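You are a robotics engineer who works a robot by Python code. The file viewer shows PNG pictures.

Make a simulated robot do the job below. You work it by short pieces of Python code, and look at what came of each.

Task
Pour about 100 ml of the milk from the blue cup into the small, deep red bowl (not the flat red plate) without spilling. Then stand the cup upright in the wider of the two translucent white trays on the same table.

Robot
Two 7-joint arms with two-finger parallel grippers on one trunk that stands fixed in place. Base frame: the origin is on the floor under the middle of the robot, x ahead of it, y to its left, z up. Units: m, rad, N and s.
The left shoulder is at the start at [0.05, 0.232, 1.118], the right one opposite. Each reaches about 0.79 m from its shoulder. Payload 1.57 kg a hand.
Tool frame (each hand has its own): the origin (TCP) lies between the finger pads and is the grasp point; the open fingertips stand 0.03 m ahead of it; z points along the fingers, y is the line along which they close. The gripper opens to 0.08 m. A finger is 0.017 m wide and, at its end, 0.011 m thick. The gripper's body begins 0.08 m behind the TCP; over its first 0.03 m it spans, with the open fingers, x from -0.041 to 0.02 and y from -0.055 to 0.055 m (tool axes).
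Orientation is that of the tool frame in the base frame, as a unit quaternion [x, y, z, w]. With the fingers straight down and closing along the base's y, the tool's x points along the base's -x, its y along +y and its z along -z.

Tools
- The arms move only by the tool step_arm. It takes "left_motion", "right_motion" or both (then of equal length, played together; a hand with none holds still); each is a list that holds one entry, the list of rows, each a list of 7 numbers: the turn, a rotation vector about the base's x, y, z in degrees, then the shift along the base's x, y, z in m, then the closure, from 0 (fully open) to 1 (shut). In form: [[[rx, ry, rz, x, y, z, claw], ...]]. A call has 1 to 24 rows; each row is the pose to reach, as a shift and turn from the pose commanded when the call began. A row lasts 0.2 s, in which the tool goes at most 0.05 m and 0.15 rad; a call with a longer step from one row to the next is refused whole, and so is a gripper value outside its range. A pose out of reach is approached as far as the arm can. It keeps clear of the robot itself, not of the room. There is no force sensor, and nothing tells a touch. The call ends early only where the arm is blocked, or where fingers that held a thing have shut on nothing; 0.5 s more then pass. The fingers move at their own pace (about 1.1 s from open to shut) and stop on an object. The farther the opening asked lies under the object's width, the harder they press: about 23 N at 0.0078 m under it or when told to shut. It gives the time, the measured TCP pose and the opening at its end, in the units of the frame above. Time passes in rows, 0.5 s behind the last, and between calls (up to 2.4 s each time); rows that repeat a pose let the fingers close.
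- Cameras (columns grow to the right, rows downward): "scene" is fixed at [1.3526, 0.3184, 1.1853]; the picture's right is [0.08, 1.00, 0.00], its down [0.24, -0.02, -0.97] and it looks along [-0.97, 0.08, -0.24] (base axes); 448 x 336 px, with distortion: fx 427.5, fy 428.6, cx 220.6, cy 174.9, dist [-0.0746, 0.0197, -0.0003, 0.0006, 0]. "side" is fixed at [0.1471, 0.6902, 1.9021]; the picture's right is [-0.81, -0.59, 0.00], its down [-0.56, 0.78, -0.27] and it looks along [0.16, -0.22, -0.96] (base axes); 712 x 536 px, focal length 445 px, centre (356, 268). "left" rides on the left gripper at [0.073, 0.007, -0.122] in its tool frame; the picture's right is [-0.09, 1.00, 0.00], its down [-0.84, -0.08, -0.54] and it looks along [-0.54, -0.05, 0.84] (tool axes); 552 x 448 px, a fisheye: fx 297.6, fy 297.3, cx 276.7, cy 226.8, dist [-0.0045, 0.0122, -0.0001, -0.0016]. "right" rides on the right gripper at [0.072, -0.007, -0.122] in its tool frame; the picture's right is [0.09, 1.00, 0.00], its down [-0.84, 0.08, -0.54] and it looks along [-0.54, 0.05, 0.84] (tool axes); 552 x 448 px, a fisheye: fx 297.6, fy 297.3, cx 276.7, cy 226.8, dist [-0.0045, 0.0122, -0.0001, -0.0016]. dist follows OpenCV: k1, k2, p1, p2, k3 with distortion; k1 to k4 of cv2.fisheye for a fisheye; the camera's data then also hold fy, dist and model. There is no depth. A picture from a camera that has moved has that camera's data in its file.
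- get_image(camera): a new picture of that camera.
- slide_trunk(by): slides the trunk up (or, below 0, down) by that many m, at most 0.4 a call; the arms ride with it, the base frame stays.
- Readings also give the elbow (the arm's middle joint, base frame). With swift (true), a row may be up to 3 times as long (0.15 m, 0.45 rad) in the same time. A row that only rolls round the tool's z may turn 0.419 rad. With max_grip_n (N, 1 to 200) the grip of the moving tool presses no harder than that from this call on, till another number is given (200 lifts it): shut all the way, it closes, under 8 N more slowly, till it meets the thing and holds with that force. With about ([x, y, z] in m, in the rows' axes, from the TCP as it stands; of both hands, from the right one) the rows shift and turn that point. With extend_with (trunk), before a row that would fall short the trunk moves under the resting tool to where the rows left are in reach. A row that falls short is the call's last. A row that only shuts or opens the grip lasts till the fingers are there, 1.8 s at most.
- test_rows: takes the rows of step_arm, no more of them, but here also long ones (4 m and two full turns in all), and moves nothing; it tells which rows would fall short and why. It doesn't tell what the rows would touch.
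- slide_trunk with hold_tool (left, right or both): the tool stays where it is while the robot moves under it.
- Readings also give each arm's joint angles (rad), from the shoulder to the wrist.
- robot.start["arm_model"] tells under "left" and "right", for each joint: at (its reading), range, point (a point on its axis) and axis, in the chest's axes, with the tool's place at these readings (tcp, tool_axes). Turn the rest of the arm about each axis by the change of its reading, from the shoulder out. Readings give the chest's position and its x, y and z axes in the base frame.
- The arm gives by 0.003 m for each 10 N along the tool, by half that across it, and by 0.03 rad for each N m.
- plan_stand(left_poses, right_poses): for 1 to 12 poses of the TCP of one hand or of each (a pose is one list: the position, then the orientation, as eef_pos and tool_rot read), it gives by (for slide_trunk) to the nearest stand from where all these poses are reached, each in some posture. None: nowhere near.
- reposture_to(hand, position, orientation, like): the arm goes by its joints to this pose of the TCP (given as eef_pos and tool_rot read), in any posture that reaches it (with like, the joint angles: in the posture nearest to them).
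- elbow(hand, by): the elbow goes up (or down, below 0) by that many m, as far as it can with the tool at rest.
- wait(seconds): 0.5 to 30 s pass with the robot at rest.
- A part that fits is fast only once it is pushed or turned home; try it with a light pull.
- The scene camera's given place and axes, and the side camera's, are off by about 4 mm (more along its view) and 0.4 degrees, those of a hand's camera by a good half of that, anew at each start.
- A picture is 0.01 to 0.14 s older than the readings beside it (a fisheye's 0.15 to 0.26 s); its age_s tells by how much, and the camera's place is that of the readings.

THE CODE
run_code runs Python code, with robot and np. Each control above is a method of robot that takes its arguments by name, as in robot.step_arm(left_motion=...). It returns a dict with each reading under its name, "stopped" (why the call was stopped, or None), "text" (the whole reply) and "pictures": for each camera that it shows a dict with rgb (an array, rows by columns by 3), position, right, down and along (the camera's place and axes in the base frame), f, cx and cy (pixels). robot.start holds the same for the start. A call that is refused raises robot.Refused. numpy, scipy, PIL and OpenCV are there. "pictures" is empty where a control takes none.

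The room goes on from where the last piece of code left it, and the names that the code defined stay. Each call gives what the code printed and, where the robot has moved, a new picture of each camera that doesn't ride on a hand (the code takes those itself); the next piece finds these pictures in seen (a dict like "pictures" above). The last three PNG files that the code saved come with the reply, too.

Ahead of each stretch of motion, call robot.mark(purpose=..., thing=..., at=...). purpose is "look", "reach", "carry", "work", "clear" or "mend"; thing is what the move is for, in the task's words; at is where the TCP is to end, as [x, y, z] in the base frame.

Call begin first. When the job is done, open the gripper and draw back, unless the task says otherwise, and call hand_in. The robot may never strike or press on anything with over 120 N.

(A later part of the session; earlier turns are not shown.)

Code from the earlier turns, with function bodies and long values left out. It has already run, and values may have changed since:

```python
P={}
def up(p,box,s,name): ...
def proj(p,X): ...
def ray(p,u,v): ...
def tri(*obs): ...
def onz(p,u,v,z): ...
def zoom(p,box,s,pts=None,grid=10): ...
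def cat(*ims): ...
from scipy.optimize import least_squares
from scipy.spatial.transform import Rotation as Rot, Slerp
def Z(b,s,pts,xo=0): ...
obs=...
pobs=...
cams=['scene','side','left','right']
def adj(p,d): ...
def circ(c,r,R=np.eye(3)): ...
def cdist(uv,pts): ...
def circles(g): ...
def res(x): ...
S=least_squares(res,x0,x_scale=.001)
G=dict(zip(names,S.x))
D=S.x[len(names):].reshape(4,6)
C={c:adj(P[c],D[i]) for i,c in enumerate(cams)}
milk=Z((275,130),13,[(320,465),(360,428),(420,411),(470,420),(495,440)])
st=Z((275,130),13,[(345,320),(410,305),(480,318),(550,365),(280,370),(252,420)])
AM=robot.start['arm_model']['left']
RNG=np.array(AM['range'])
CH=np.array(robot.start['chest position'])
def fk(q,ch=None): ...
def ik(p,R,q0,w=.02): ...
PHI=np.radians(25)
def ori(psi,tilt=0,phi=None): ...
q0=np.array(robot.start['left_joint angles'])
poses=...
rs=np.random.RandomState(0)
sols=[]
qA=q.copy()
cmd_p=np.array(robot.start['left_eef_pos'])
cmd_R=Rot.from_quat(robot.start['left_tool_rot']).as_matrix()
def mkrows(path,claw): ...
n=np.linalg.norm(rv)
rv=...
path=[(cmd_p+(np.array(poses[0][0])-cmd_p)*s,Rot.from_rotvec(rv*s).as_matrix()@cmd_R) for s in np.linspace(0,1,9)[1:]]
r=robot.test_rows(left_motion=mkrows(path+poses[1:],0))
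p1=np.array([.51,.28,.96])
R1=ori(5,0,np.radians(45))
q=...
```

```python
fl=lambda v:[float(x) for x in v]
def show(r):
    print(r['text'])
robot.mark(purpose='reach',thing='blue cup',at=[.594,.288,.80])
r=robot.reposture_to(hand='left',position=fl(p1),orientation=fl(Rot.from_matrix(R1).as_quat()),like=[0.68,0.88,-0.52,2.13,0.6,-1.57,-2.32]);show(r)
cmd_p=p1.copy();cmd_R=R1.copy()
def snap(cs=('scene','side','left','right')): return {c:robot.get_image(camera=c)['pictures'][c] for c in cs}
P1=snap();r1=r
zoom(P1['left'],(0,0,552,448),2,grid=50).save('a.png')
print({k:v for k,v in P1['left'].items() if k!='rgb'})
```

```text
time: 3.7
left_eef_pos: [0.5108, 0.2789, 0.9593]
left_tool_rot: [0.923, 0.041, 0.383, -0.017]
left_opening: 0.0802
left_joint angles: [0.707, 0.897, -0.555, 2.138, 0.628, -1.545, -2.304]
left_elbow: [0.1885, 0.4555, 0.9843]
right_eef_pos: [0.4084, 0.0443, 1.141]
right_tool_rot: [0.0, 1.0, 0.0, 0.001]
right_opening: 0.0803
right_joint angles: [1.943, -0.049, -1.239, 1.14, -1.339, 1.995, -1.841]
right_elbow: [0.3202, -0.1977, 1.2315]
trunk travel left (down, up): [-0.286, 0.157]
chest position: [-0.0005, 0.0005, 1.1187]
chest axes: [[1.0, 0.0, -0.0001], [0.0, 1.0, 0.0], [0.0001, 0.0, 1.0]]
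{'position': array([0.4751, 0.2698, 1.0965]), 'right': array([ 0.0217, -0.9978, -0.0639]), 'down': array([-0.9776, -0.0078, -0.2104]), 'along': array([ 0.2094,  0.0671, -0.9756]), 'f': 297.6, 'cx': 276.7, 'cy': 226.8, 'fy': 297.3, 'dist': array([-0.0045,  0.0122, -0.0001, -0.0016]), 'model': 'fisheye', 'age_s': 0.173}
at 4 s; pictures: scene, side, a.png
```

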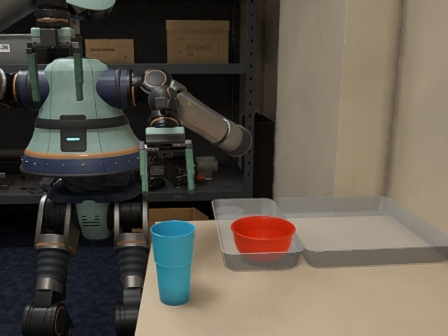

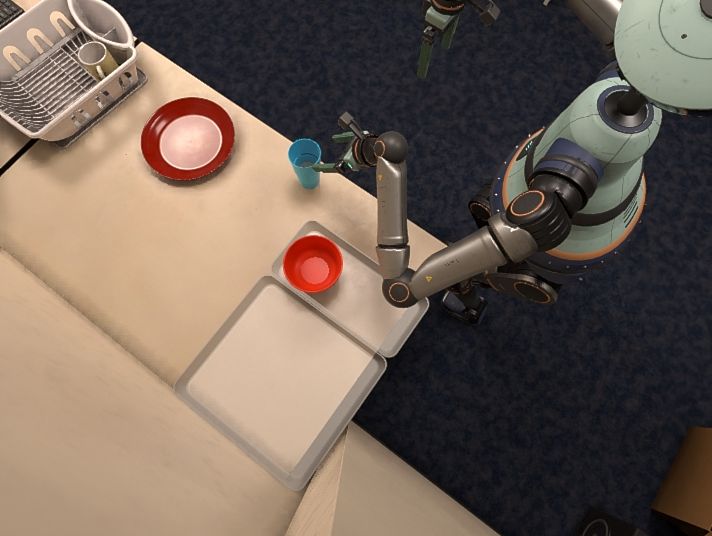

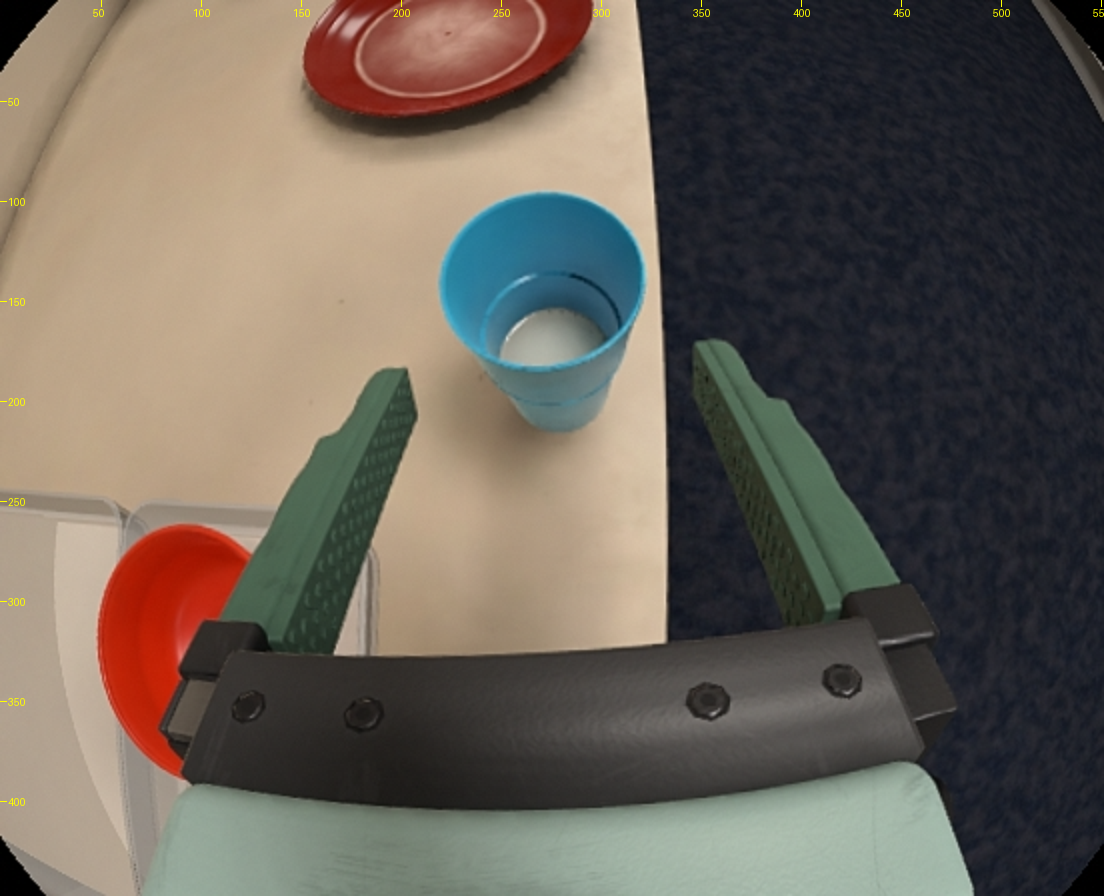

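```python
zoom(P1['left'],(210,88,332,222),8).save('a.png')
zoom(P1['left'],(235,128,315,190),14).save('b.png')
cat(zoom(P1['side'],(300,100,420,190),6),zoom(P1['scene'],(125,60,215,200),6)).save('c.png')
```

```text
at 4 s; pictures: a.png, b.png, c.png
```

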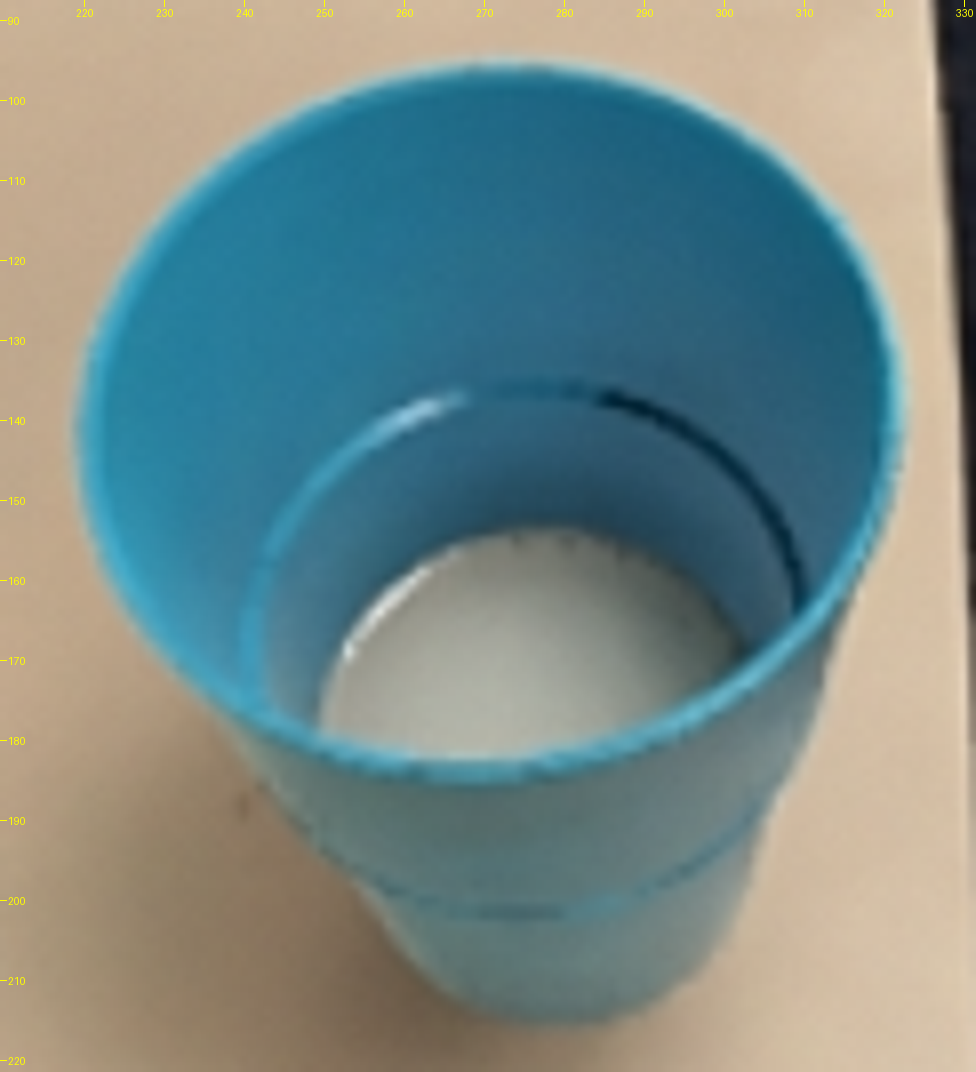

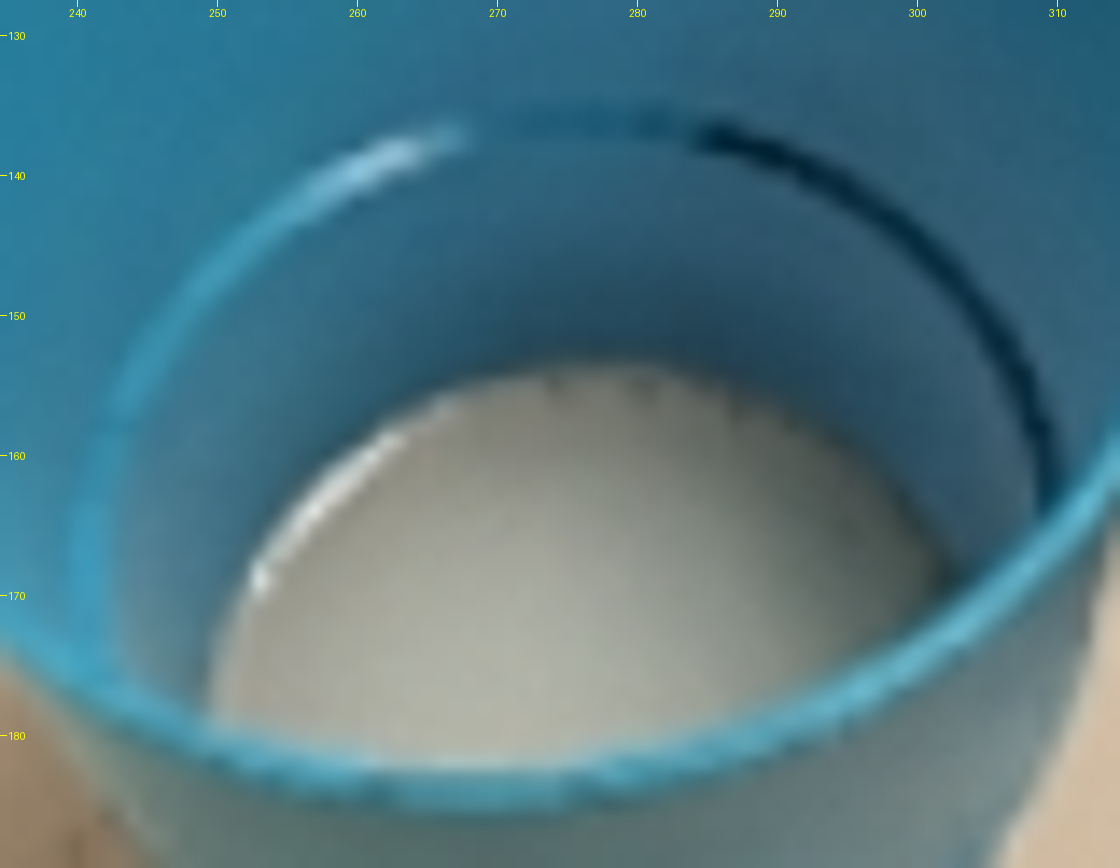

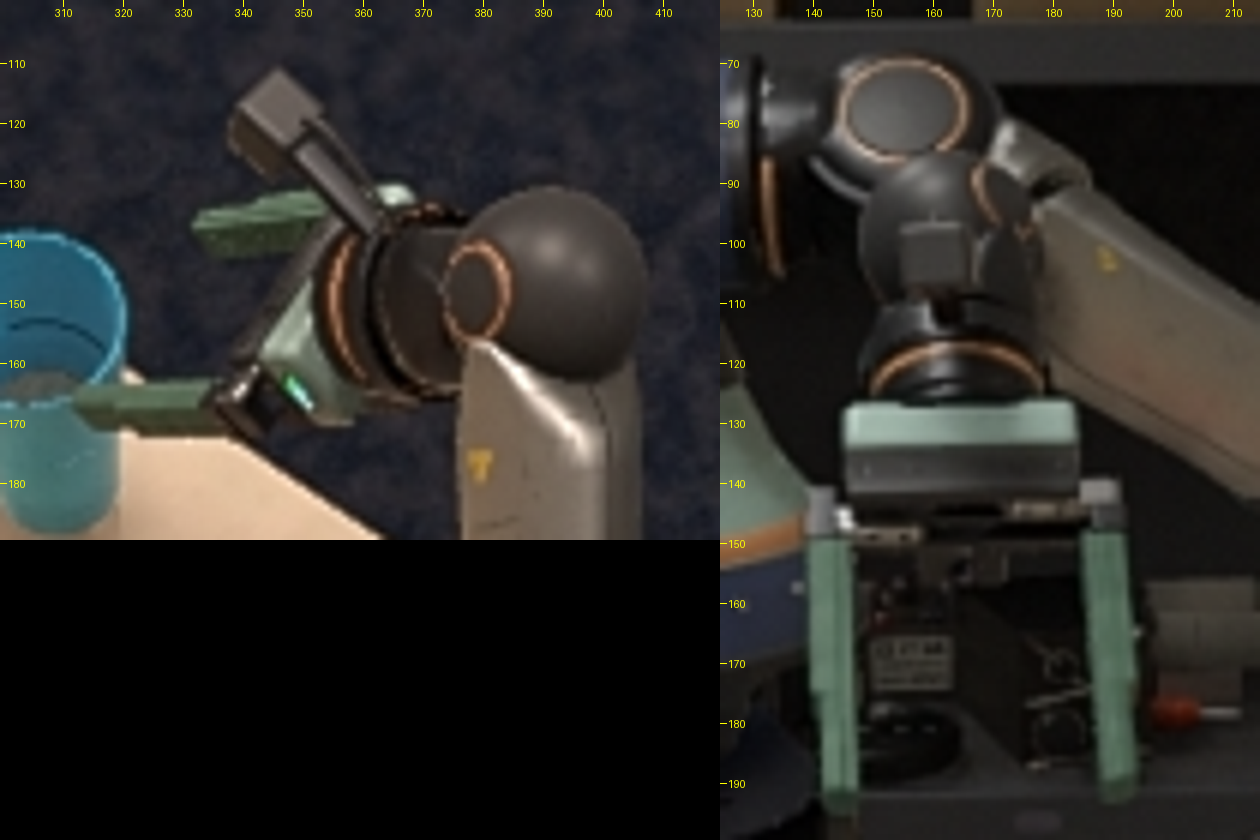

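```python
V={'scene':(P['scene'],0),'side':(P['side'],1),'left':(P['left'],2),'right':(P['right'],3),'l1':(P1['left'],2)}
obs+=[('l1','crim',Z((210,88),8,[(74,430),(500,60),(909,390),(470,787),(180,190),(800,170),(320,96),(690,96),(130,625),(865,555),(700,728),(300,754)])),
('l1','crimi',Z((210,88),8,[(95,430),(500,73),(890,390),(470,760),(788,180),(690,108),(690,707),(310,729)])),
('l1','cstep',Z((210,88),8,[(335,857),(400,893),(510,913),(650,888),(745,825)])),
('l1','cbot',Z((210,88),8,[(430,980),(480,1012),(560,1027),(650,1008),(715,955)])),
('l1','istep',Z((235,128),14,[(93,570),(125,400),(230,255),(390,158),(590,122),(730,138),(880,215),(990,320),(1050,480)])),
('side','istep',st),
('l1','milk',Z((235,128),14,[(209,700),(228,610),(300,495),(390,425),(490,377),(610,358),(720,378),(820,425),(900,490),(950,555)])),
('side','milk',milk[:4]),
('l1','brim',Z((0,0),2,[(185,524),(130,549),(98,630),(118,710),(165,765),(235,541)])),
]
def adjc(p,d):
    M=np.stack([p['right'],p['down'],p['along']],1);return adj(p,np.r_[M@d[:3],M@d[3:]])
names=['zt','cx','cy','cz','cr','csz','csr','cbr','bx','by','bz','br','bfz','bfr','hx','hy','cri','isz','isr','mz','mr']
x0=np.r_[S.x[:16],.041,.826,.034,.785,.03,np.zeros(24)]
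def circles2(g):
    c=circles(g);c.update(crimi=((g['cx'],g['cy'],g['cz']),g['cri']),istep=((g['cx'],g['cy'],g['isz']),g['isr']),milk=((g['cx'],g['cy'],g['mz']),g['mr']));return c
def res(x):
    g=dict(zip(names,x));D=x[len(names):].reshape(4,6);C={c:adjc(p,D[i]) for c,(p,i) in V.items()};cs=circles2(g);r=[]
    for c,n,pts in obs:r+=list(cdist(proj(C[c],circ(*cs[n])),pts)/.4)
    for c,pt in pobs:r+=list((proj(C[c],[g['hx'],g['hy'],g['zt']])-pt)[0]/.4)
    for i,c in enumerate(cams):
        s=1 if i<2 else .6
        r+=list(D[i,:3]/(np.array([.003,.003,.006])*s))+list(D[i,3:]/(.006*s))
    return np.array(r)
def fit(x0):
    global S,G,D,C
    S=least_squares(res,x0,x_scale=.001);G=dict(zip(names,S.x));cov=np.linalg.inv(S.jac.T@S.jac)
    for i,n in enumerate(names):print(n,round(S.x[i],4),round(cov[i,i]**.5,4))
    D=S.x[len(names):].reshape(4,6);print(D.round(4),S.cost,len(S.fun));C={c:adjc(p,D[i]) for c,(p,i) in V.items()}
fit(x0)
# outer profile from the scene picture
im=P['scene']['rgb'].astype(float);k=im[...,2]-im[...,0]
for v in range(240,300,3):
    row=im[v,:,0];ins=np.where(k[v,145:200]>10)[0]+145;a,b=ins[0],ins[-1]
    def edge(i,s):
        o=row[i+3*s];n=row[i-2*s];return i-s*1.5+s*sum((o-row[i+j*s])/(o-n) for j in range(-1,3))
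    ua,ub=edge(a,-1),edge(b,1);o,d=ray(C['scene'],ua,v);A=o+d*(G['cx']-o[0])/d[0];o,d=ray(C['scene'],ub,v);B=o+d*(G['cx']-o[0])/d[0]
    print(v,round((A[2]+B[2])/2-G['zt'],4),round((B[1]-A[1])/2,4),round((B[1]+A[1])/2,4))
```

```text
zt 0.7351 0.0024
cx 0.5966 0.0011
cy 0.2891 0.0003
cz 0.8839 0.0021
cr 0.0432 0.0002
csz 0.8225 0.0022
csr 0.0381 0.0004
cbr 0.0303 0.0004
bx 0.4165 0.0009
by 0.4969 0.0006
bz 0.81 0.0022
br 0.0773 0.0002
bfz 0.7436 0.0025
bfr 0.0379 0.0002
hx 0.2769 0.0009
hy 0.3263 0.0007
cri 0.041 0.0002
isz 0.8223 0.0024
isr 0.035 0.0004
mz 0.7864 0.0026
mr 0.0317 0.0005
[[-0.0009  0.0018 -0.006  -0.0144  0.0042 -0.0017]
 [ 0.0008  0.0035 -0.0057 -0.0042  0.0054 -0.0053]
 [ 0.0025 -0.001  -0.0016 -0.0035  0.0001 -0.0007]
 [ 0.001   0.0013  0.0007  0.0007 -0.0021 -0.0015]] 62.69433544941645 203
240 0.1239 0.0385 0.2898
243 0.1176 0.0343 0.2935
246 0.111 0.023 0.3044
249 0.1052 0.0373 0.2894
252 0.099 0.0382 0.2881
255 0.0927 0.0374 0.2883
258 0.0863 0.0372 0.2883
261 0.08 0.0358 0.2878
264 0.0736 0.0343 0.288
267 0.0672 0.0336 0.2882
270 0.0608 0.0333 0.2882
273 0.0543 0.0329 0.2883
276 0.0478 0.0326 0.2882
279 0.0412 0.0322 0.2882
282 0.0347 0.0318 0.2882
285 0.0281 0.0312 0.2879
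288 0.0214 0.0307 0.2881
291 0.0148 0.0304 0.2881
294 0.0081 0.03 0.2882
297 0.0014 0.0298 0.2885
at 4 s; pictures: none, as the robot has not moved
```

```python
HC=.149
def mkcup(hb=.004,prof=([0,.05,.086,.089,HC],[.0277,.0311,.0337,.036,.041])):
    hs=np.linspace(hb,HC,600);return hs,np.interp(hs,*prof)
def vol(cup,tilt,head=0.):
    hs,r=cup;t=np.radians(tilt);lev=HC*np.cos(t)-r[-1]*np.sin(t)+head
    d=np.clip((hs*np.cos(t)-lev)/np.sin(t)/r,-1,1);A=r*r*(np.arccos(d)-d*np.sqrt(1-d*d));return np.trapezoid(A,hs)*1e6 if hasattr(np,'trapezoid') else np.trapz(A,hs)*1e6
cup=mkcup();cone=mkcup(prof=([0,HC],[.0272,.040]))
for h in(.05,.052,.054):print(h,(np.pi*cup[1]**2*(cup[0]<h)).sum()*(cup[0][1]-cup[0][0])*1e6)
for t in range(58,90,2):print(t,[round(vol(c,t,hd)) for c in(cup,cone) for hd in(0,.001,.002,.004)])
def sm(s): return s*s*(3-2*s)
def bez(pts,s):
    pts=[np.array(p,float) for p in pts]
    while len(pts)>1:pts=[a+(b-a)*s for a,b in zip(pts,pts[1:])]
    return pts[0]
h5=np.array([np.cos(np.radians(5)),np.sin(np.radians(5)),0])
pg=np.array([.596,.2888,.797]);pre=pg-h5*.06+[0,0,.004]
path=[(bez([cmd_p,[.495,.279,.88],[.49,.279,.805],pre],sm(s)),ori(5,0,np.radians(45-20*sm(s)))) for s in np.linspace(0,1,11)[1:]]
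for p,R in path:print(p.round(3),(p+.03*R[:,2]).round(3))
print(robot.test_rows(left_motion=mkrows(path+poses[1:],0))['text'])
```

```text
0.05 126.83262509802199
0.052 132.74665572222983
0.054 138.71386495491313
58 [256, 264, 271, 286, 260, 268, 275, 290]
60 [238, 246, 254, 269, 243, 250, 258, 273]
62 [219, 227, 235, 251, 224, 232, 239, 255]
64 [197, 206, 214, 231, 203, 211, 219, 236]
66 [174, 182, 191, 208, 180, 188, 197, 214]
68 [149, 158, 166, 184, 155, 164, 172, 190]
70 [125, 133, 142, 159, 131, 139, 148, 165]
72 [102, 110, 118, 135, 108, 116, 124, 141]
74 [79, 87, 95, 111, 85, 93, 101, 117]
76 [59, 66, 73, 88, 64, 71, 79, 94]
78 [40, 46, 53, 67, 45, 51, 58, 72]
80 [23, 29, 35, 48, 28, 33, 39, 52]
82 [10, 14, 19, 30, 13, 18, 23, 35]
84 [1, 4, 7, 16, 3, 6, 10, 19]
86 [0, 0, 1, 6, 0, 0, 2, 8]
88 [0, 0, 1, 3, 0, 0, 1, 3]
[0.509 0.28  0.953] [0.53  0.282 0.932]
[0.506 0.28  0.935] [0.528 0.282 0.915]
[0.502 0.28  0.91 ] [0.525 0.282 0.89 ]
[0.5   0.279 0.88 ] [0.523 0.282 0.862]
[0.5   0.28  0.852] [0.525 0.282 0.835]
[0.505 0.28  0.829] [0.53  0.283 0.813]
[0.513 0.281 0.813] [0.539 0.283 0.798]
[0.523 0.282 0.804] [0.55  0.285 0.791]
[0.532 0.283 0.802] [0.559 0.286 0.789]
[0.536 0.284 0.801] [0.563 0.286 0.788]
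every row is in reach
at 4 s; pictures: scene, side
```

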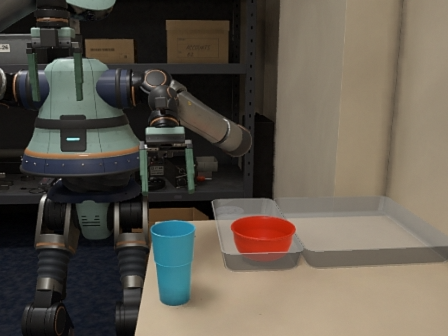

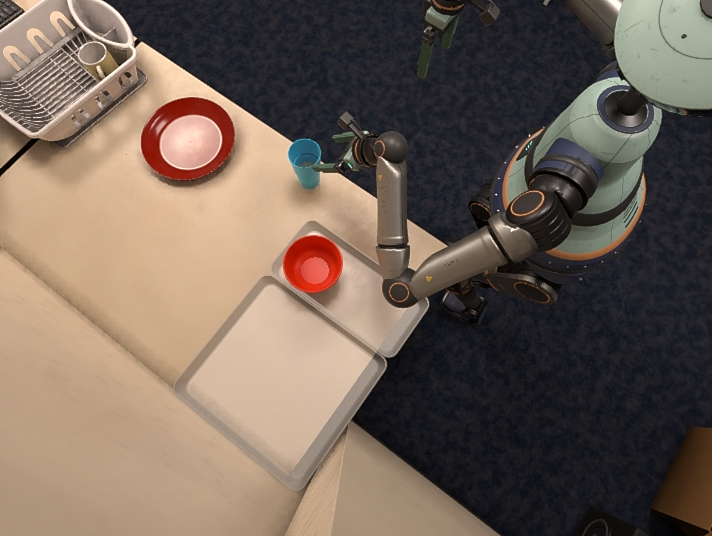

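```python
PHI=np.radians(35)
pg=np.array([.596,.2888,.795]);pre=pg-h5*.06+[0,0,.004]
BOWL=np.array([.4163,.496]);UPL=.09;RL=.043
def pourpose(psi,tilt,lipz=.85,back=.02):
    d=np.array([-np.sin(np.radians(psi)),np.cos(np.radians(psi)),0]);u=np.array([0,0,1.]);t=np.radians(tilt)
    ax=np.cos(t)*u+np.sin(t)*d;rad=np.cos(t)*d-np.sin(t)*u
    return np.r_[BOWL,lipz]-back*d-UPL*ax-RL*rad,ori(psi,tilt)
for psi in(45,55):
    seq=[(pre,ori(5)),(pg,ori(5)),(pg+[-.02,.03,.06],ori(20))]+[pourpose(psi,t,z) for t,z in((30,.92),(60,.865),(70,.85),(82,.845),(30,.94))]+[([.38,.72,.92],ori(60)),([.36,.74,.80],ori(60))]
    q=np.array(r1['left_joint angles'])
    for p,R in seq:
        q,e=ik(np.array(p),R,q);print(np.round(p,3),q.round(2),round(e,3),fk(q)[2][3].round(2),fk(q)[2][5].round(2))
path=[(bez([cmd_p,[.495,.279,.88],[.49,.279,.805],pre],sm(s)),ori(5,0,np.radians(45-10*sm(s)))) for s in np.linspace(0,1,11)[1:]]
print(robot.test_rows(left_motion=mkrows(path+seq[1:],0))['text'])
```

```text
[0.536 0.284 0.799] [ 0.33  0.81 -0.67  1.88  0.07 -0.97 -2.14] 0.0 [0.13 0.44 0.92] [0.36 0.27 0.92]
[0.596 0.289 0.795] [ 0.5   0.7  -0.71  1.62  0.14 -0.88 -2.24] 0.0 [0.17 0.41 0.92] [0.42 0.27 0.92]
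[0.576 0.319 0.855] [ 0.52  0.71 -0.63  1.79  0.07 -1.25 -2.11] 0.0 [0.18 0.41 0.93] [0.41 0.26 0.98]
[0.489 0.424 0.864] [-0.04  0.67  0.    2.06 -0.   -1.13 -1.73] 0.0 [0.06 0.42 0.89] [0.32 0.34 0.97]
[0.501 0.412 0.857] [-0.16  0.45  0.17  1.98  0.03 -0.63 -1.55] 0.0 [0.03 0.36 0.86] [0.31 0.36 0.92]
[0.501 0.412 0.86 ] [-0.19  0.4   0.21  1.95  0.07 -0.47 -1.5 ] 0.0 [0.02 0.35 0.85] [0.3  0.37 0.9 ]
[0.498 0.415 0.875] [-0.21  0.36  0.26  1.93  0.15 -0.31 -1.43] 0.0 [0.01 0.34 0.85] [0.29 0.38 0.89]
[0.489 0.424 0.884] [-0.01  0.67  0.03  2.09  0.03 -1.19 -1.77] 0.0 [0.07 0.41 0.89] [0.32 0.34 0.99]
[0.38 0.72 0.92] [-0.23  0.99  0.58  1.64  0.32 -1.18 -2.31] 0.0 [0.03 0.49 0.97] [0.29 0.57 1.04]
[0.36 0.74 0.8 ] [-0.23  0.83  0.48  1.41  0.17 -0.85 -2.28] 0.0 [0.02 0.46 0.93] [0.27 0.59 0.92]
[0.536 0.284 0.799] [ 0.33  0.81 -0.67  1.88  0.07 -0.97 -2.14] 0.0 [0.13 0.44 0.92] [0.36 0.27 0.92]
[0.596 0.289 0.795] [ 0.5   0.7  -0.71  1.62  0.14 -0.88 -2.24] 0.0 [0.17 0.41 0.92] [0.42 0.27 0.92]
[0.576 0.319 0.855] [ 0.52  0.71 -0.63  1.79  0.07 -1.25 -2.11] 0.0 [0.18 0.41 0.93] [0.41 0.26 0.98]
[0.5   0.437 0.864] [ 0.09  0.66 -0.11  1.98 -0.13 -1.27 -1.58] 0.0 [0.09 0.41 0.89] [0.35 0.33 0.97]
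[0.514 0.427 0.857] [-0.06  0.45  0.08  1.93 -0.26 -0.76 -1.29] 0.0 [0.05 0.36 0.85] [0.33 0.35 0.92]
[0.514 0.428 0.86 ] [-0.09  0.36  0.15  1.9  -0.29 -0.59 -1.2 ] 0.0 [0.04 0.34 0.84] [0.32 0.35 0.9 ]
[0.511 0.43  0.875] [-0.11  0.27  0.23  1.9  -0.29 -0.41 -1.12] 0.0 [0.04 0.32 0.84] [0.31 0.36 0.89]
[0.5   0.437 0.884] [ 0.11  0.56 -0.01  2.01 -0.14 -1.31 -1.73] 0.0 [0.1  0.39 0.87] [0.35 0.33 0.99]
[0.38 0.72 0.92] [-0.16  0.94  0.59  1.64  0.28 -1.2  -2.39] 0.0 [0.04 0.48 0.95] [0.29 0.57 1.04]
[0.36 0.74 0.8 ] [-0.19  0.78  0.52  1.41  0.15 -0.86 -2.35] 0.0 [0.03 0.45 0.92] [0.27 0.59 0.92]
every row is in reach
at 4 s; pictures: scene, side
```

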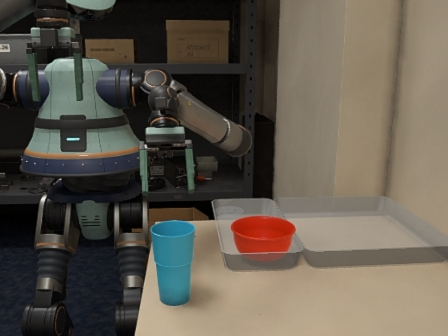

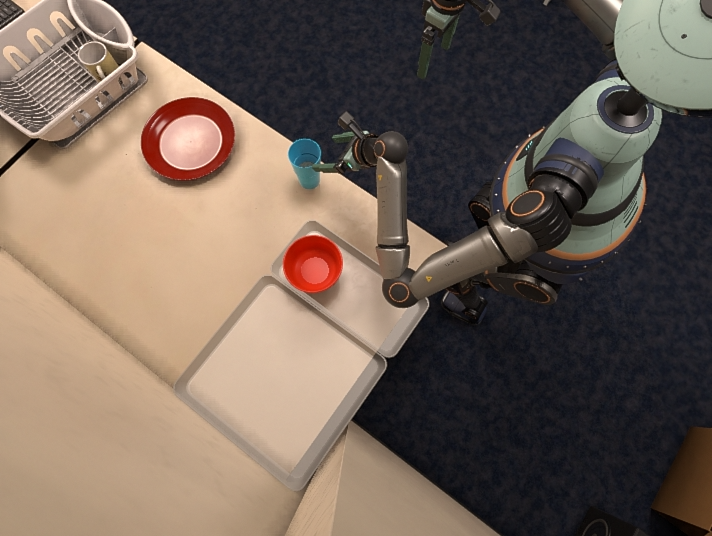

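```python
def go(path,claw,**k):
    global cmd_p,cmd_R,last
    last=robot.step_arm(left_motion=mkrows(path,claw),**k)
    cmd_p=np.array(path[-1][0],float);cmd_R=path[-1][1].copy()
    print('\n'.join(l for l in last['text'].split('\n') if not l.startswith('right') and 'axes' not in l),'stopped:',last['stopped'])
    Rm=Rot.from_quat(last['left_tool_rot']).as_matrix()
    print('err',(np.array(last['left_eef_pos'])-cmd_p).round(4),np.degrees(Rot.from_matrix(Rm@cmd_R.T).as_rotvec()).round(2))
    return last
robot.mark(purpose='reach',thing='blue cup',at=fl(pg))
r2=go(path,0);P2=snap()
c=adjc(P2['left'],D[2]);cs=circles2(G)
pts=np.vstack([proj(c,circ(*cs[n]))[::6] for n in('crim','cstep','cbot')])
zoom(P2['left'],(0,0,552,448),2,pts,grid=50).save('a.png')
zoom(P2['scene'],(110,160,240,320),6).save('b.png')
```

```text
time: 6.1
left_eef_pos: [0.535, 0.2834, 0.798]
left_tool_rot: [0.886, 0.041, 0.461, -0.019]
left_opening: 0.0802
left_joint angles: [0.339, 0.817, -0.682, 1.881, 0.07, -0.965, -2.124]
left_elbow: [0.1364, 0.4365, 0.9215]
left joints allow a turn about the tool's z of: [2.094, -2.443]
trunk travel left (down, up): [-0.286, 0.157]
chest position: [-0.0005, 0.0005, 1.118] stopped: None
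err [-0.0012 -0.0002 -0.001 ] [-0.24  0.01  0.18]
at 6 s; pictures: scene, side, a.png, b.png
```

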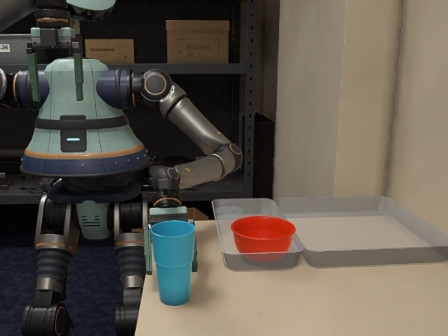

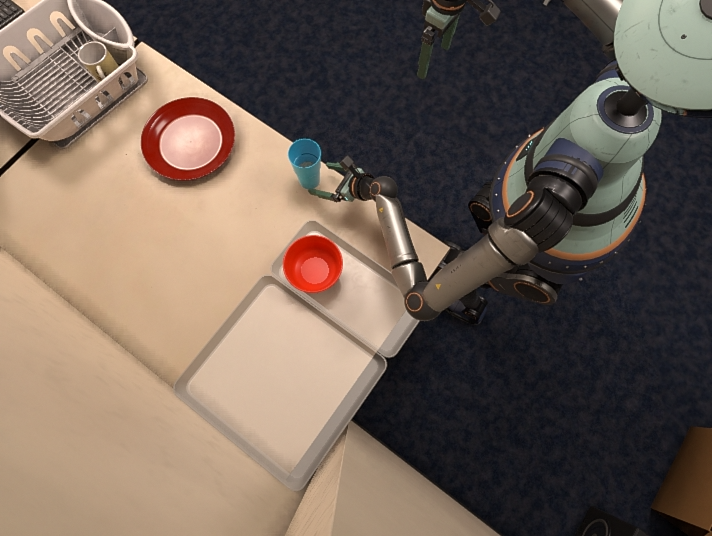

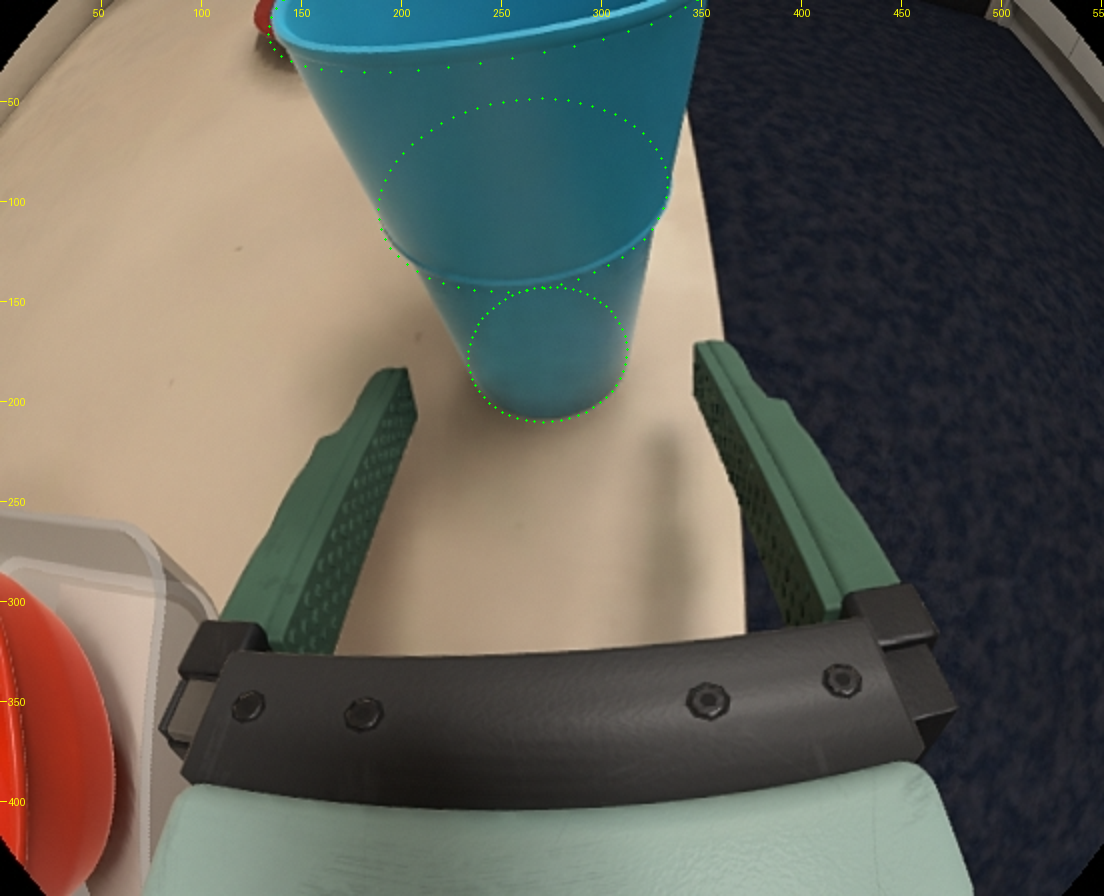

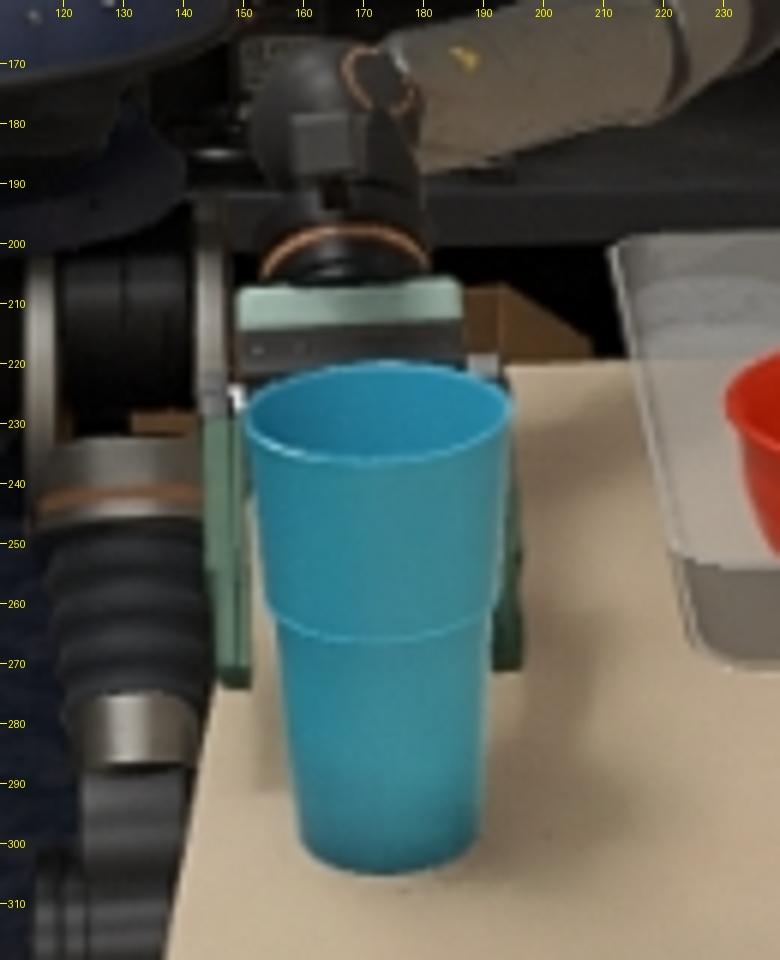

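```python
V['l2']=(P2['left'],2)
obs+=[('l2','crim',Z((0,0),2,[(273,20),(290,44),(340,54),(400,53),(500,44),(600,25),(660,8)])),
('l2','cstep',Z((0,0),2,[(385,228),(420,263),(470,280),(520,283),(570,276),(620,255),(660,218)])),
('l2','cbot',Z((0,0),2,[(476,382),(500,408),(545,419),(590,407),(620,378)]))]
fit(S.x)
Rm=Rot.from_quat(r2['left_tool_rot']).as_matrix();pm=np.array(r2['left_eef_pos'])
tips=np.array([[sx*.0085,sy*.0401,.03] for sx in(-1,1) for sy in(-1,1)])@Rm.T+pm
cs=circles2(G)
pts=np.vstack([proj(C['l2'],circ(*cs[n]))[::6] for n in('crim','cstep','cbot')]+[proj(C['l2'],tips)])
zoom(P2['left'],(120,0,400,230),4,pts,grid=50).save('a.png')
pts=np.vstack([proj(C['l1'],circ(*cs[n]))[::6] for n in('crim','crimi','cstep','cbot','istep','milk')])
zoom(P1['left'],(210,88,332,222),8,pts).save('b.png')
```

```text
zt 0.7412 0.0013
cx 0.5932 0.0004
cy 0.2898 0.0002
cz 0.8896 0.0012
cr 0.0427 0.0001
csz 0.8283 0.0011
csr 0.0377 0.0002
cbr 0.0299 0.0002
bx 0.4146 0.0005
by 0.4961 0.0004
bz 0.8145 0.0013
br 0.0769 0.0002
bfz 0.7488 0.0017
bfr 0.0378 0.0002
hx 0.2758 0.0007
hy 0.3259 0.0007
cri 0.0406 0.0001
isz 0.8287 0.0014
isr 0.0346 0.0004
mz 0.7931 0.0017
mr 0.0314 0.0005
[[-0.0007 -0.003   0.0014 -0.0143  0.0048  0.0037]
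 [ 0.001   0.0033 -0.0047 -0.0036  0.0065 -0.0055]
 [-0.0001  0.001  -0.0053 -0.0014  0.0046 -0.0017]
 [ 0.0028  0.002  -0.0015  0.     -0.0008 -0.0037]] 94.38551592130244 222
at 6 s; pictures: a.png, b.png
```

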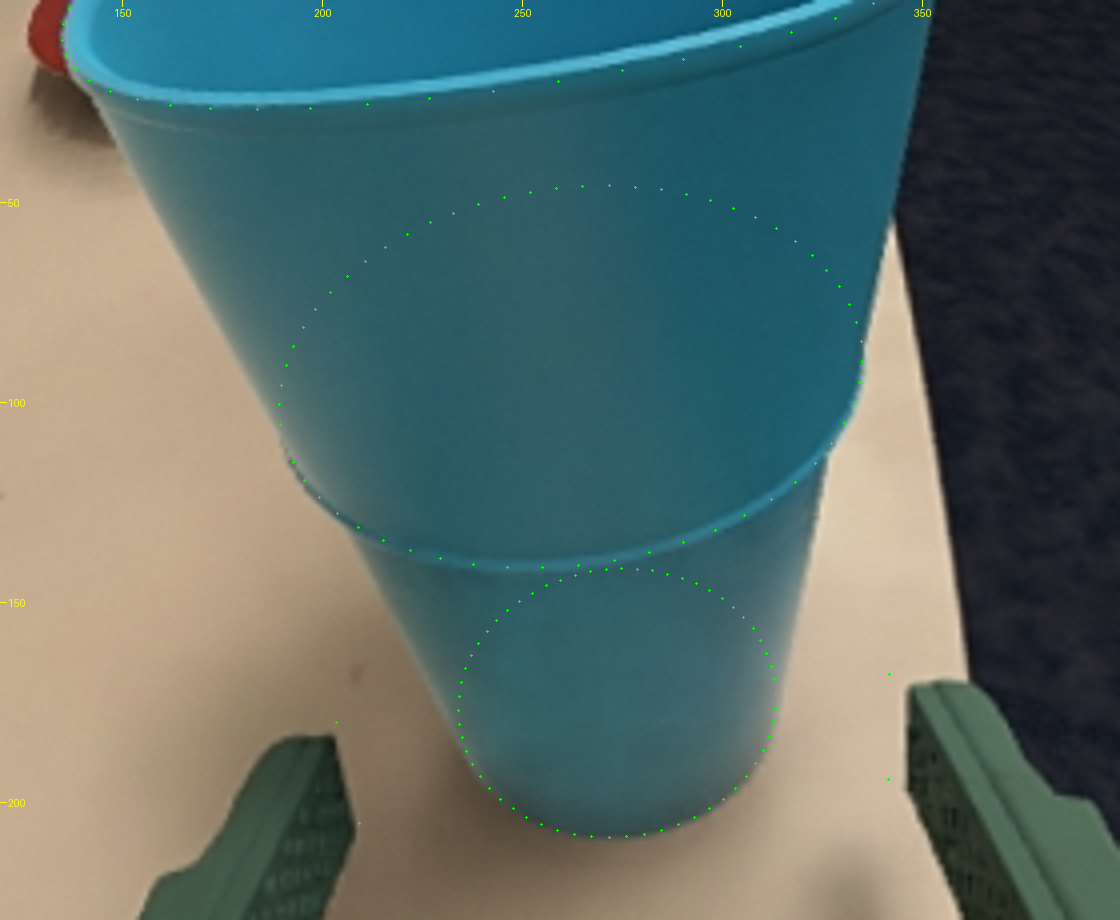

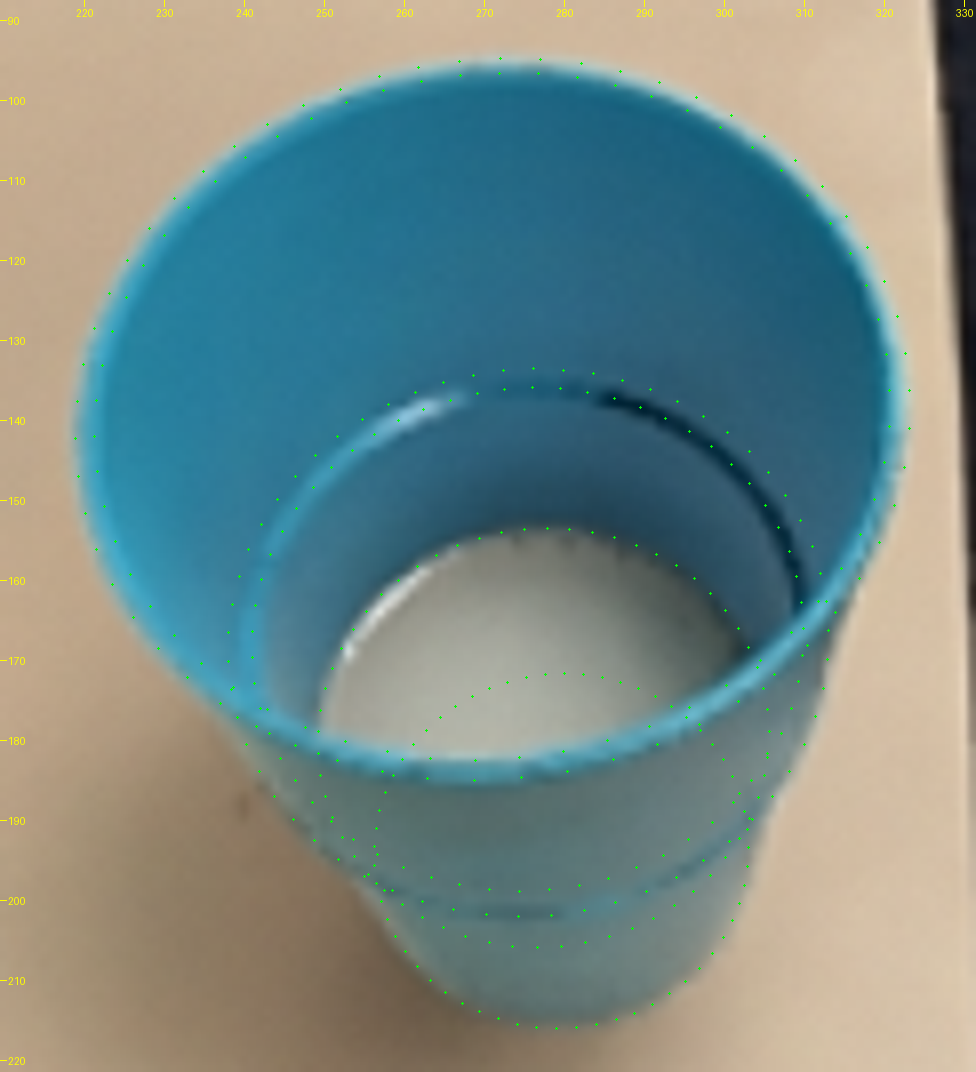

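```python
pg=np.array([.5942,.2905,.802])
robot.mark(purpose='reach',thing='blue cup',at=fl(pg))
a=cmd_p.copy();path=[(bez([a,pg-h5*.035,pg],sm(s)),ori(5)) for s in np.linspace(0,1,7)[1:]]+[(pg,ori(5))]
r3=go(path,[0]*6+[1],max_grip_n=20);P3=snap()
zoom(P3['left'],(0,0,552,448),2,grid=50).save('a.png')
zoom(P3['scene'],(110,160,240,320),6).save('b.png')
```

```text
time: 8.5
left_eef_pos: [0.594, 0.2896, 0.8028]
left_tool_rot: [0.886, 0.038, 0.462, -0.02]
left_opening: 0.0692
left_joint angles: [0.517, 0.728, -0.726, 1.646, 0.162, -0.894, -2.232]
left_elbow: [0.1748, 0.4181, 0.9272]
left joints allow a turn about the tool's z of: [2.094, -2.443]
trunk travel left (down, up): [-0.286, 0.157]
chest position: [-0.0007, 0.0004, 1.118] stopped: None
err [-0.0002 -0.0009  0.0008] [ 0.03 -0.08 -0.08]
at 9 s; pictures: scene, side, a.png, b.png
```

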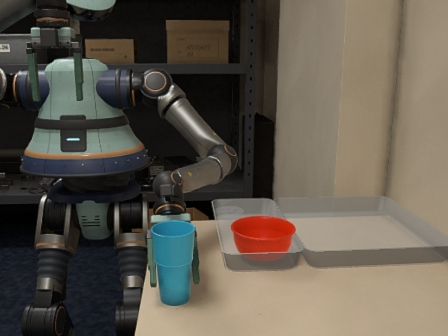

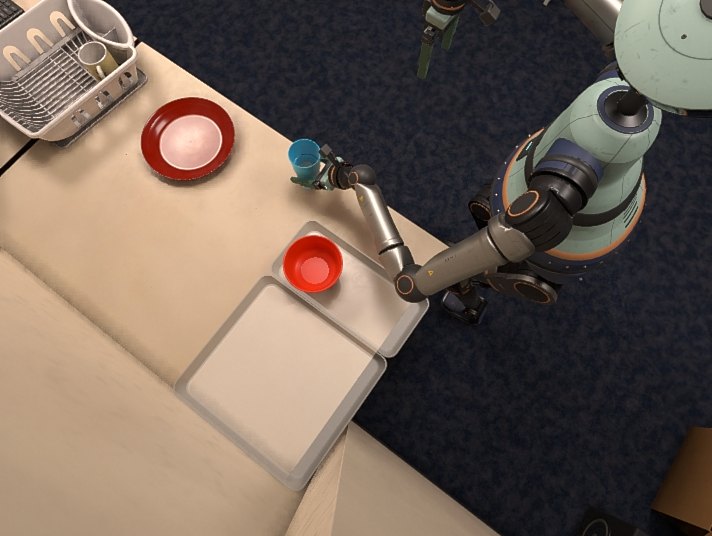

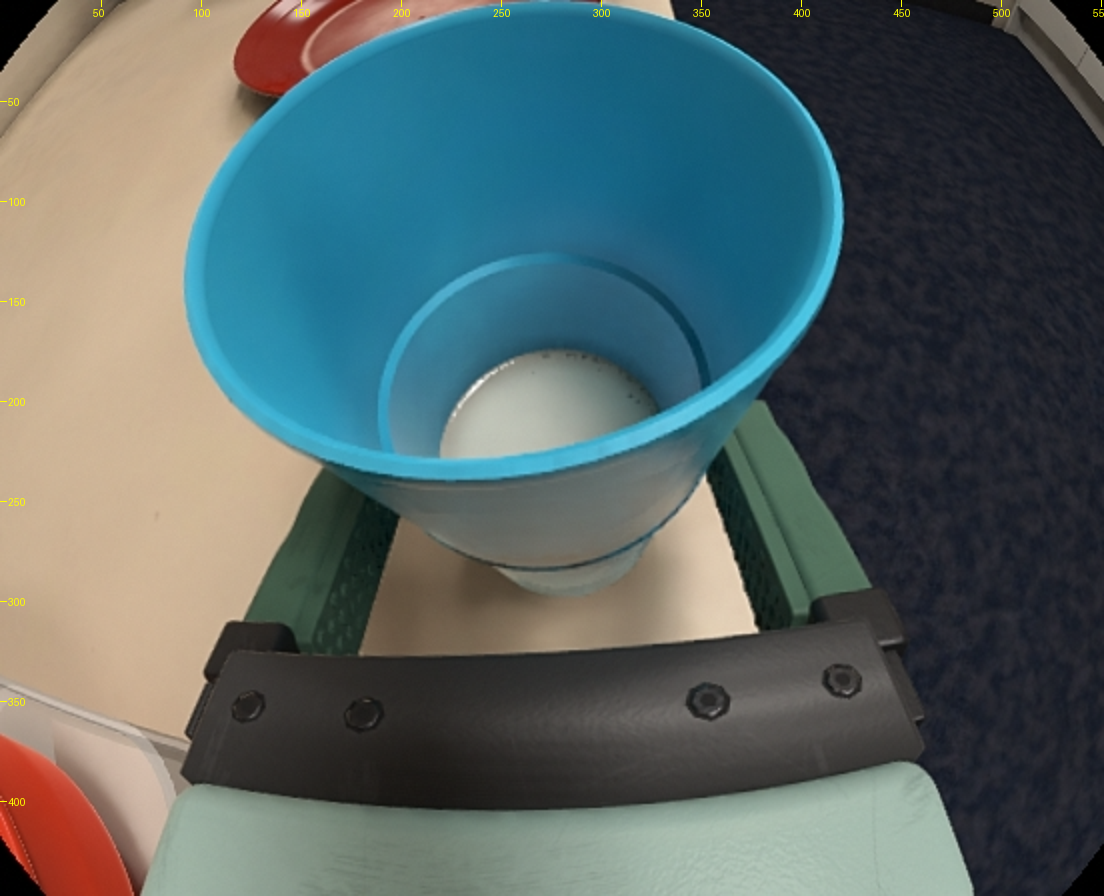

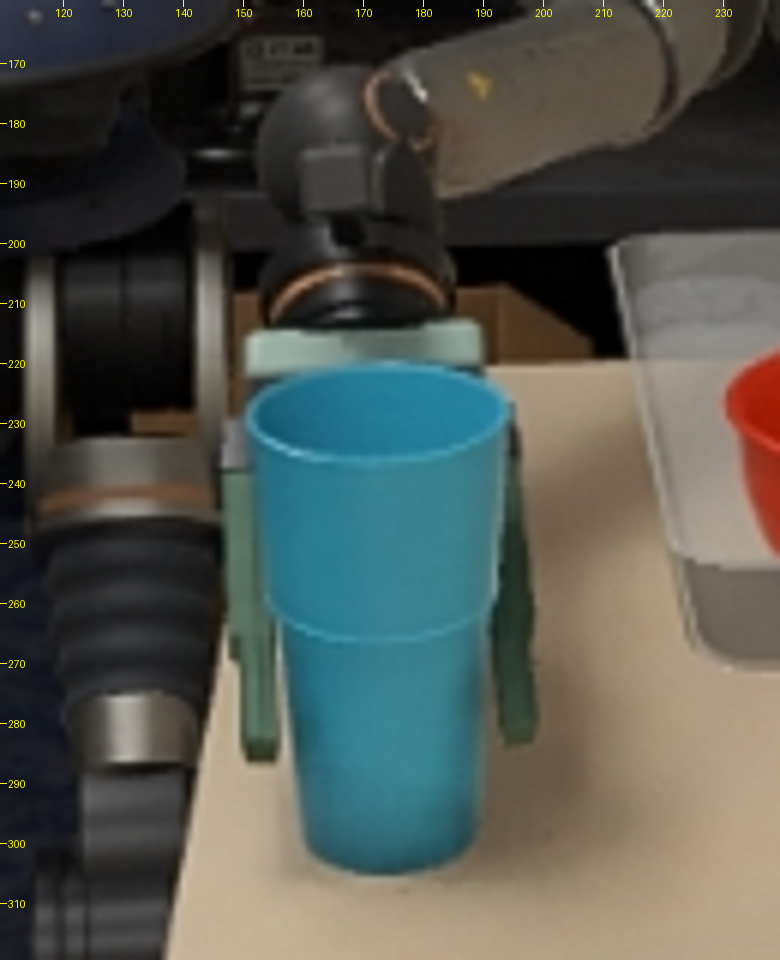

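```python
from scipy.ndimage import map_coordinates, gaussian_filter
def samp(img,uv): return np.stack([map_coordinates(img[...,k].astype(float),[uv[...,1],uv[...,0]],order=1) for k in range(3)],-1)
def refine(img,pts,cen,w=2.5):
    out=[]
    for q in pts:
        n=q-np.array(cen);n/=np.linalg.norm(n);t=np.arange(-w-1,w+1.01,.1);tt=np.array([-n[1],n[0]])
        s=np.mean([samp(img,q+t[:,None]*n+k*tt) for k in(-1,0,1)],0);g=np.linalg.norm(s[20:]-s[:-20],axis=1);g=np.maximum(g-.8*g.max(),0)
        out.append(q+n*(g*t[10:-10]).sum()/g.sum())
    return np.array(out)
img=P3['left']['rgb']
E0=dict(
 crim=refine(img,Z((0,0),2,[(184,285),(200,195),(245,130),(700,29),(780,80),(825,140),(844,215),(830,295),(790,352),(200,360),(245,415)]),(257,120)),
 crimi=refine(img,Z((0,0),2,[(204,285),(222,355),(280,415),(360,448),(450,459),(550,449),(640,422),(740,364),(805,297),(827,215),(810,140)]),(257,120)),
 istepo=refine(img,Z((0,0),2,[(378,410),(392,345),(440,286),(500,258),(620,264),(675,305),(705,360)]),(272,205),1.5),
 istepi=refine(img,Z((0,0),2,[(389,410),(402,350),(447,294),(503,267),(616,273),(667,312),(696,363)]),(272,205),1.5),
 cstep=Z((0,0),2,[(450,547),(490,564),(530,569),(580,563),(630,546),(680,511)]),
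 cbot=refine(img,Z((0,0),2,[(520,585),(545,594),(570,596),(600,589),(625,575)]),(282,255)),
 milk=refine(img,Z((0,0),2,[(440,445),(452,410),(480,377),(520,354),(560,348),(600,356),(635,378),(655,405)]),(276,225)))
def tool(r): return np.array(r['left_eef_pos']),Rot.from_quat(r['left_tool_rot']).as_matrix()
c3=adjc(P3['left'],D[2]*.8)
nm=['x','y','z','rx','ry','cri','iso','isi','isz','csr','csz','cbr','mz','mr']
def shape(g): return dict(crim=(.1478,.0427),crimi=(.1485,g['cri']),istepo=(g['isz']+.0003,g['iso']),istepi=(g['isz'],g['isi']),cstep=(g['csz'],g['csr']),cbot=(.001,g['cbr']),milk=(g['mz'],g['mr']))
def cupres(x,cam,E):
    g=dict(zip(nm,x));R=Rot.from_rotvec([g['rx'],g['ry'],0]).as_matrix();r=[]
    for n,(h,rr) in shape(g).items():
        r+=list(cdist(proj(cam,circ(x[:3]+R[:,2]*h,rr,R)),E[n])/.4)
    r+=[(g['csz']-.087)/.0005,(g['csr']-.0377)/.0003,(g['cbr']-.0299)/.0003]
    return np.array(r)
s=least_squares(cupres,[.594,.29,.741,0,0,.0406,.036,.0335,.0875,.0377,.087,.0299,.052,.0314],args=(c3,E0),x_scale=.001);cov=np.linalg.inv(s.jac.T@s.jac)
for i,n in enumerate(nm):print(n,s.x[i].round(4),(cov[i,i]**.5).round(4))
print(s.cost,len(s.fun));K=dict(zip(nm,s.x));Rc=Rot.from_rotvec([K['rx'],K['ry'],0]).as_matrix();oc=s.x[:3].copy()
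pts=np.vstack([proj(c3,circ(oc+Rc[:,2]*h,rr,Rc))[::4] for h,rr in shape(K).values()])
zoom(P3['left'],(85,0,430,310),3,pts,grid=50).save('a.png')
zoom(P3['left'],(180,115,365,250),6,np.vstack(list(E0.values())),grid=50).save('b.png')
```

```text
x 0.5953 0.0002
y 0.2903 0.0001
z 0.7395 0.0001
rx -0.0009 0.0008
ry -0.0071 0.0016
cri 0.0407 0.0
iso 0.0356 0.0002
isi 0.0331 0.0002
isz 0.086 0.0004
csr 0.0388 0.0001
csz 0.0866 0.0005
cbr 0.0318 0.0002
mz 0.0481 0.0009
mr 0.0314 0.0004
190.17778031048775 58
at 9 s; pictures: a.png, b.png
```

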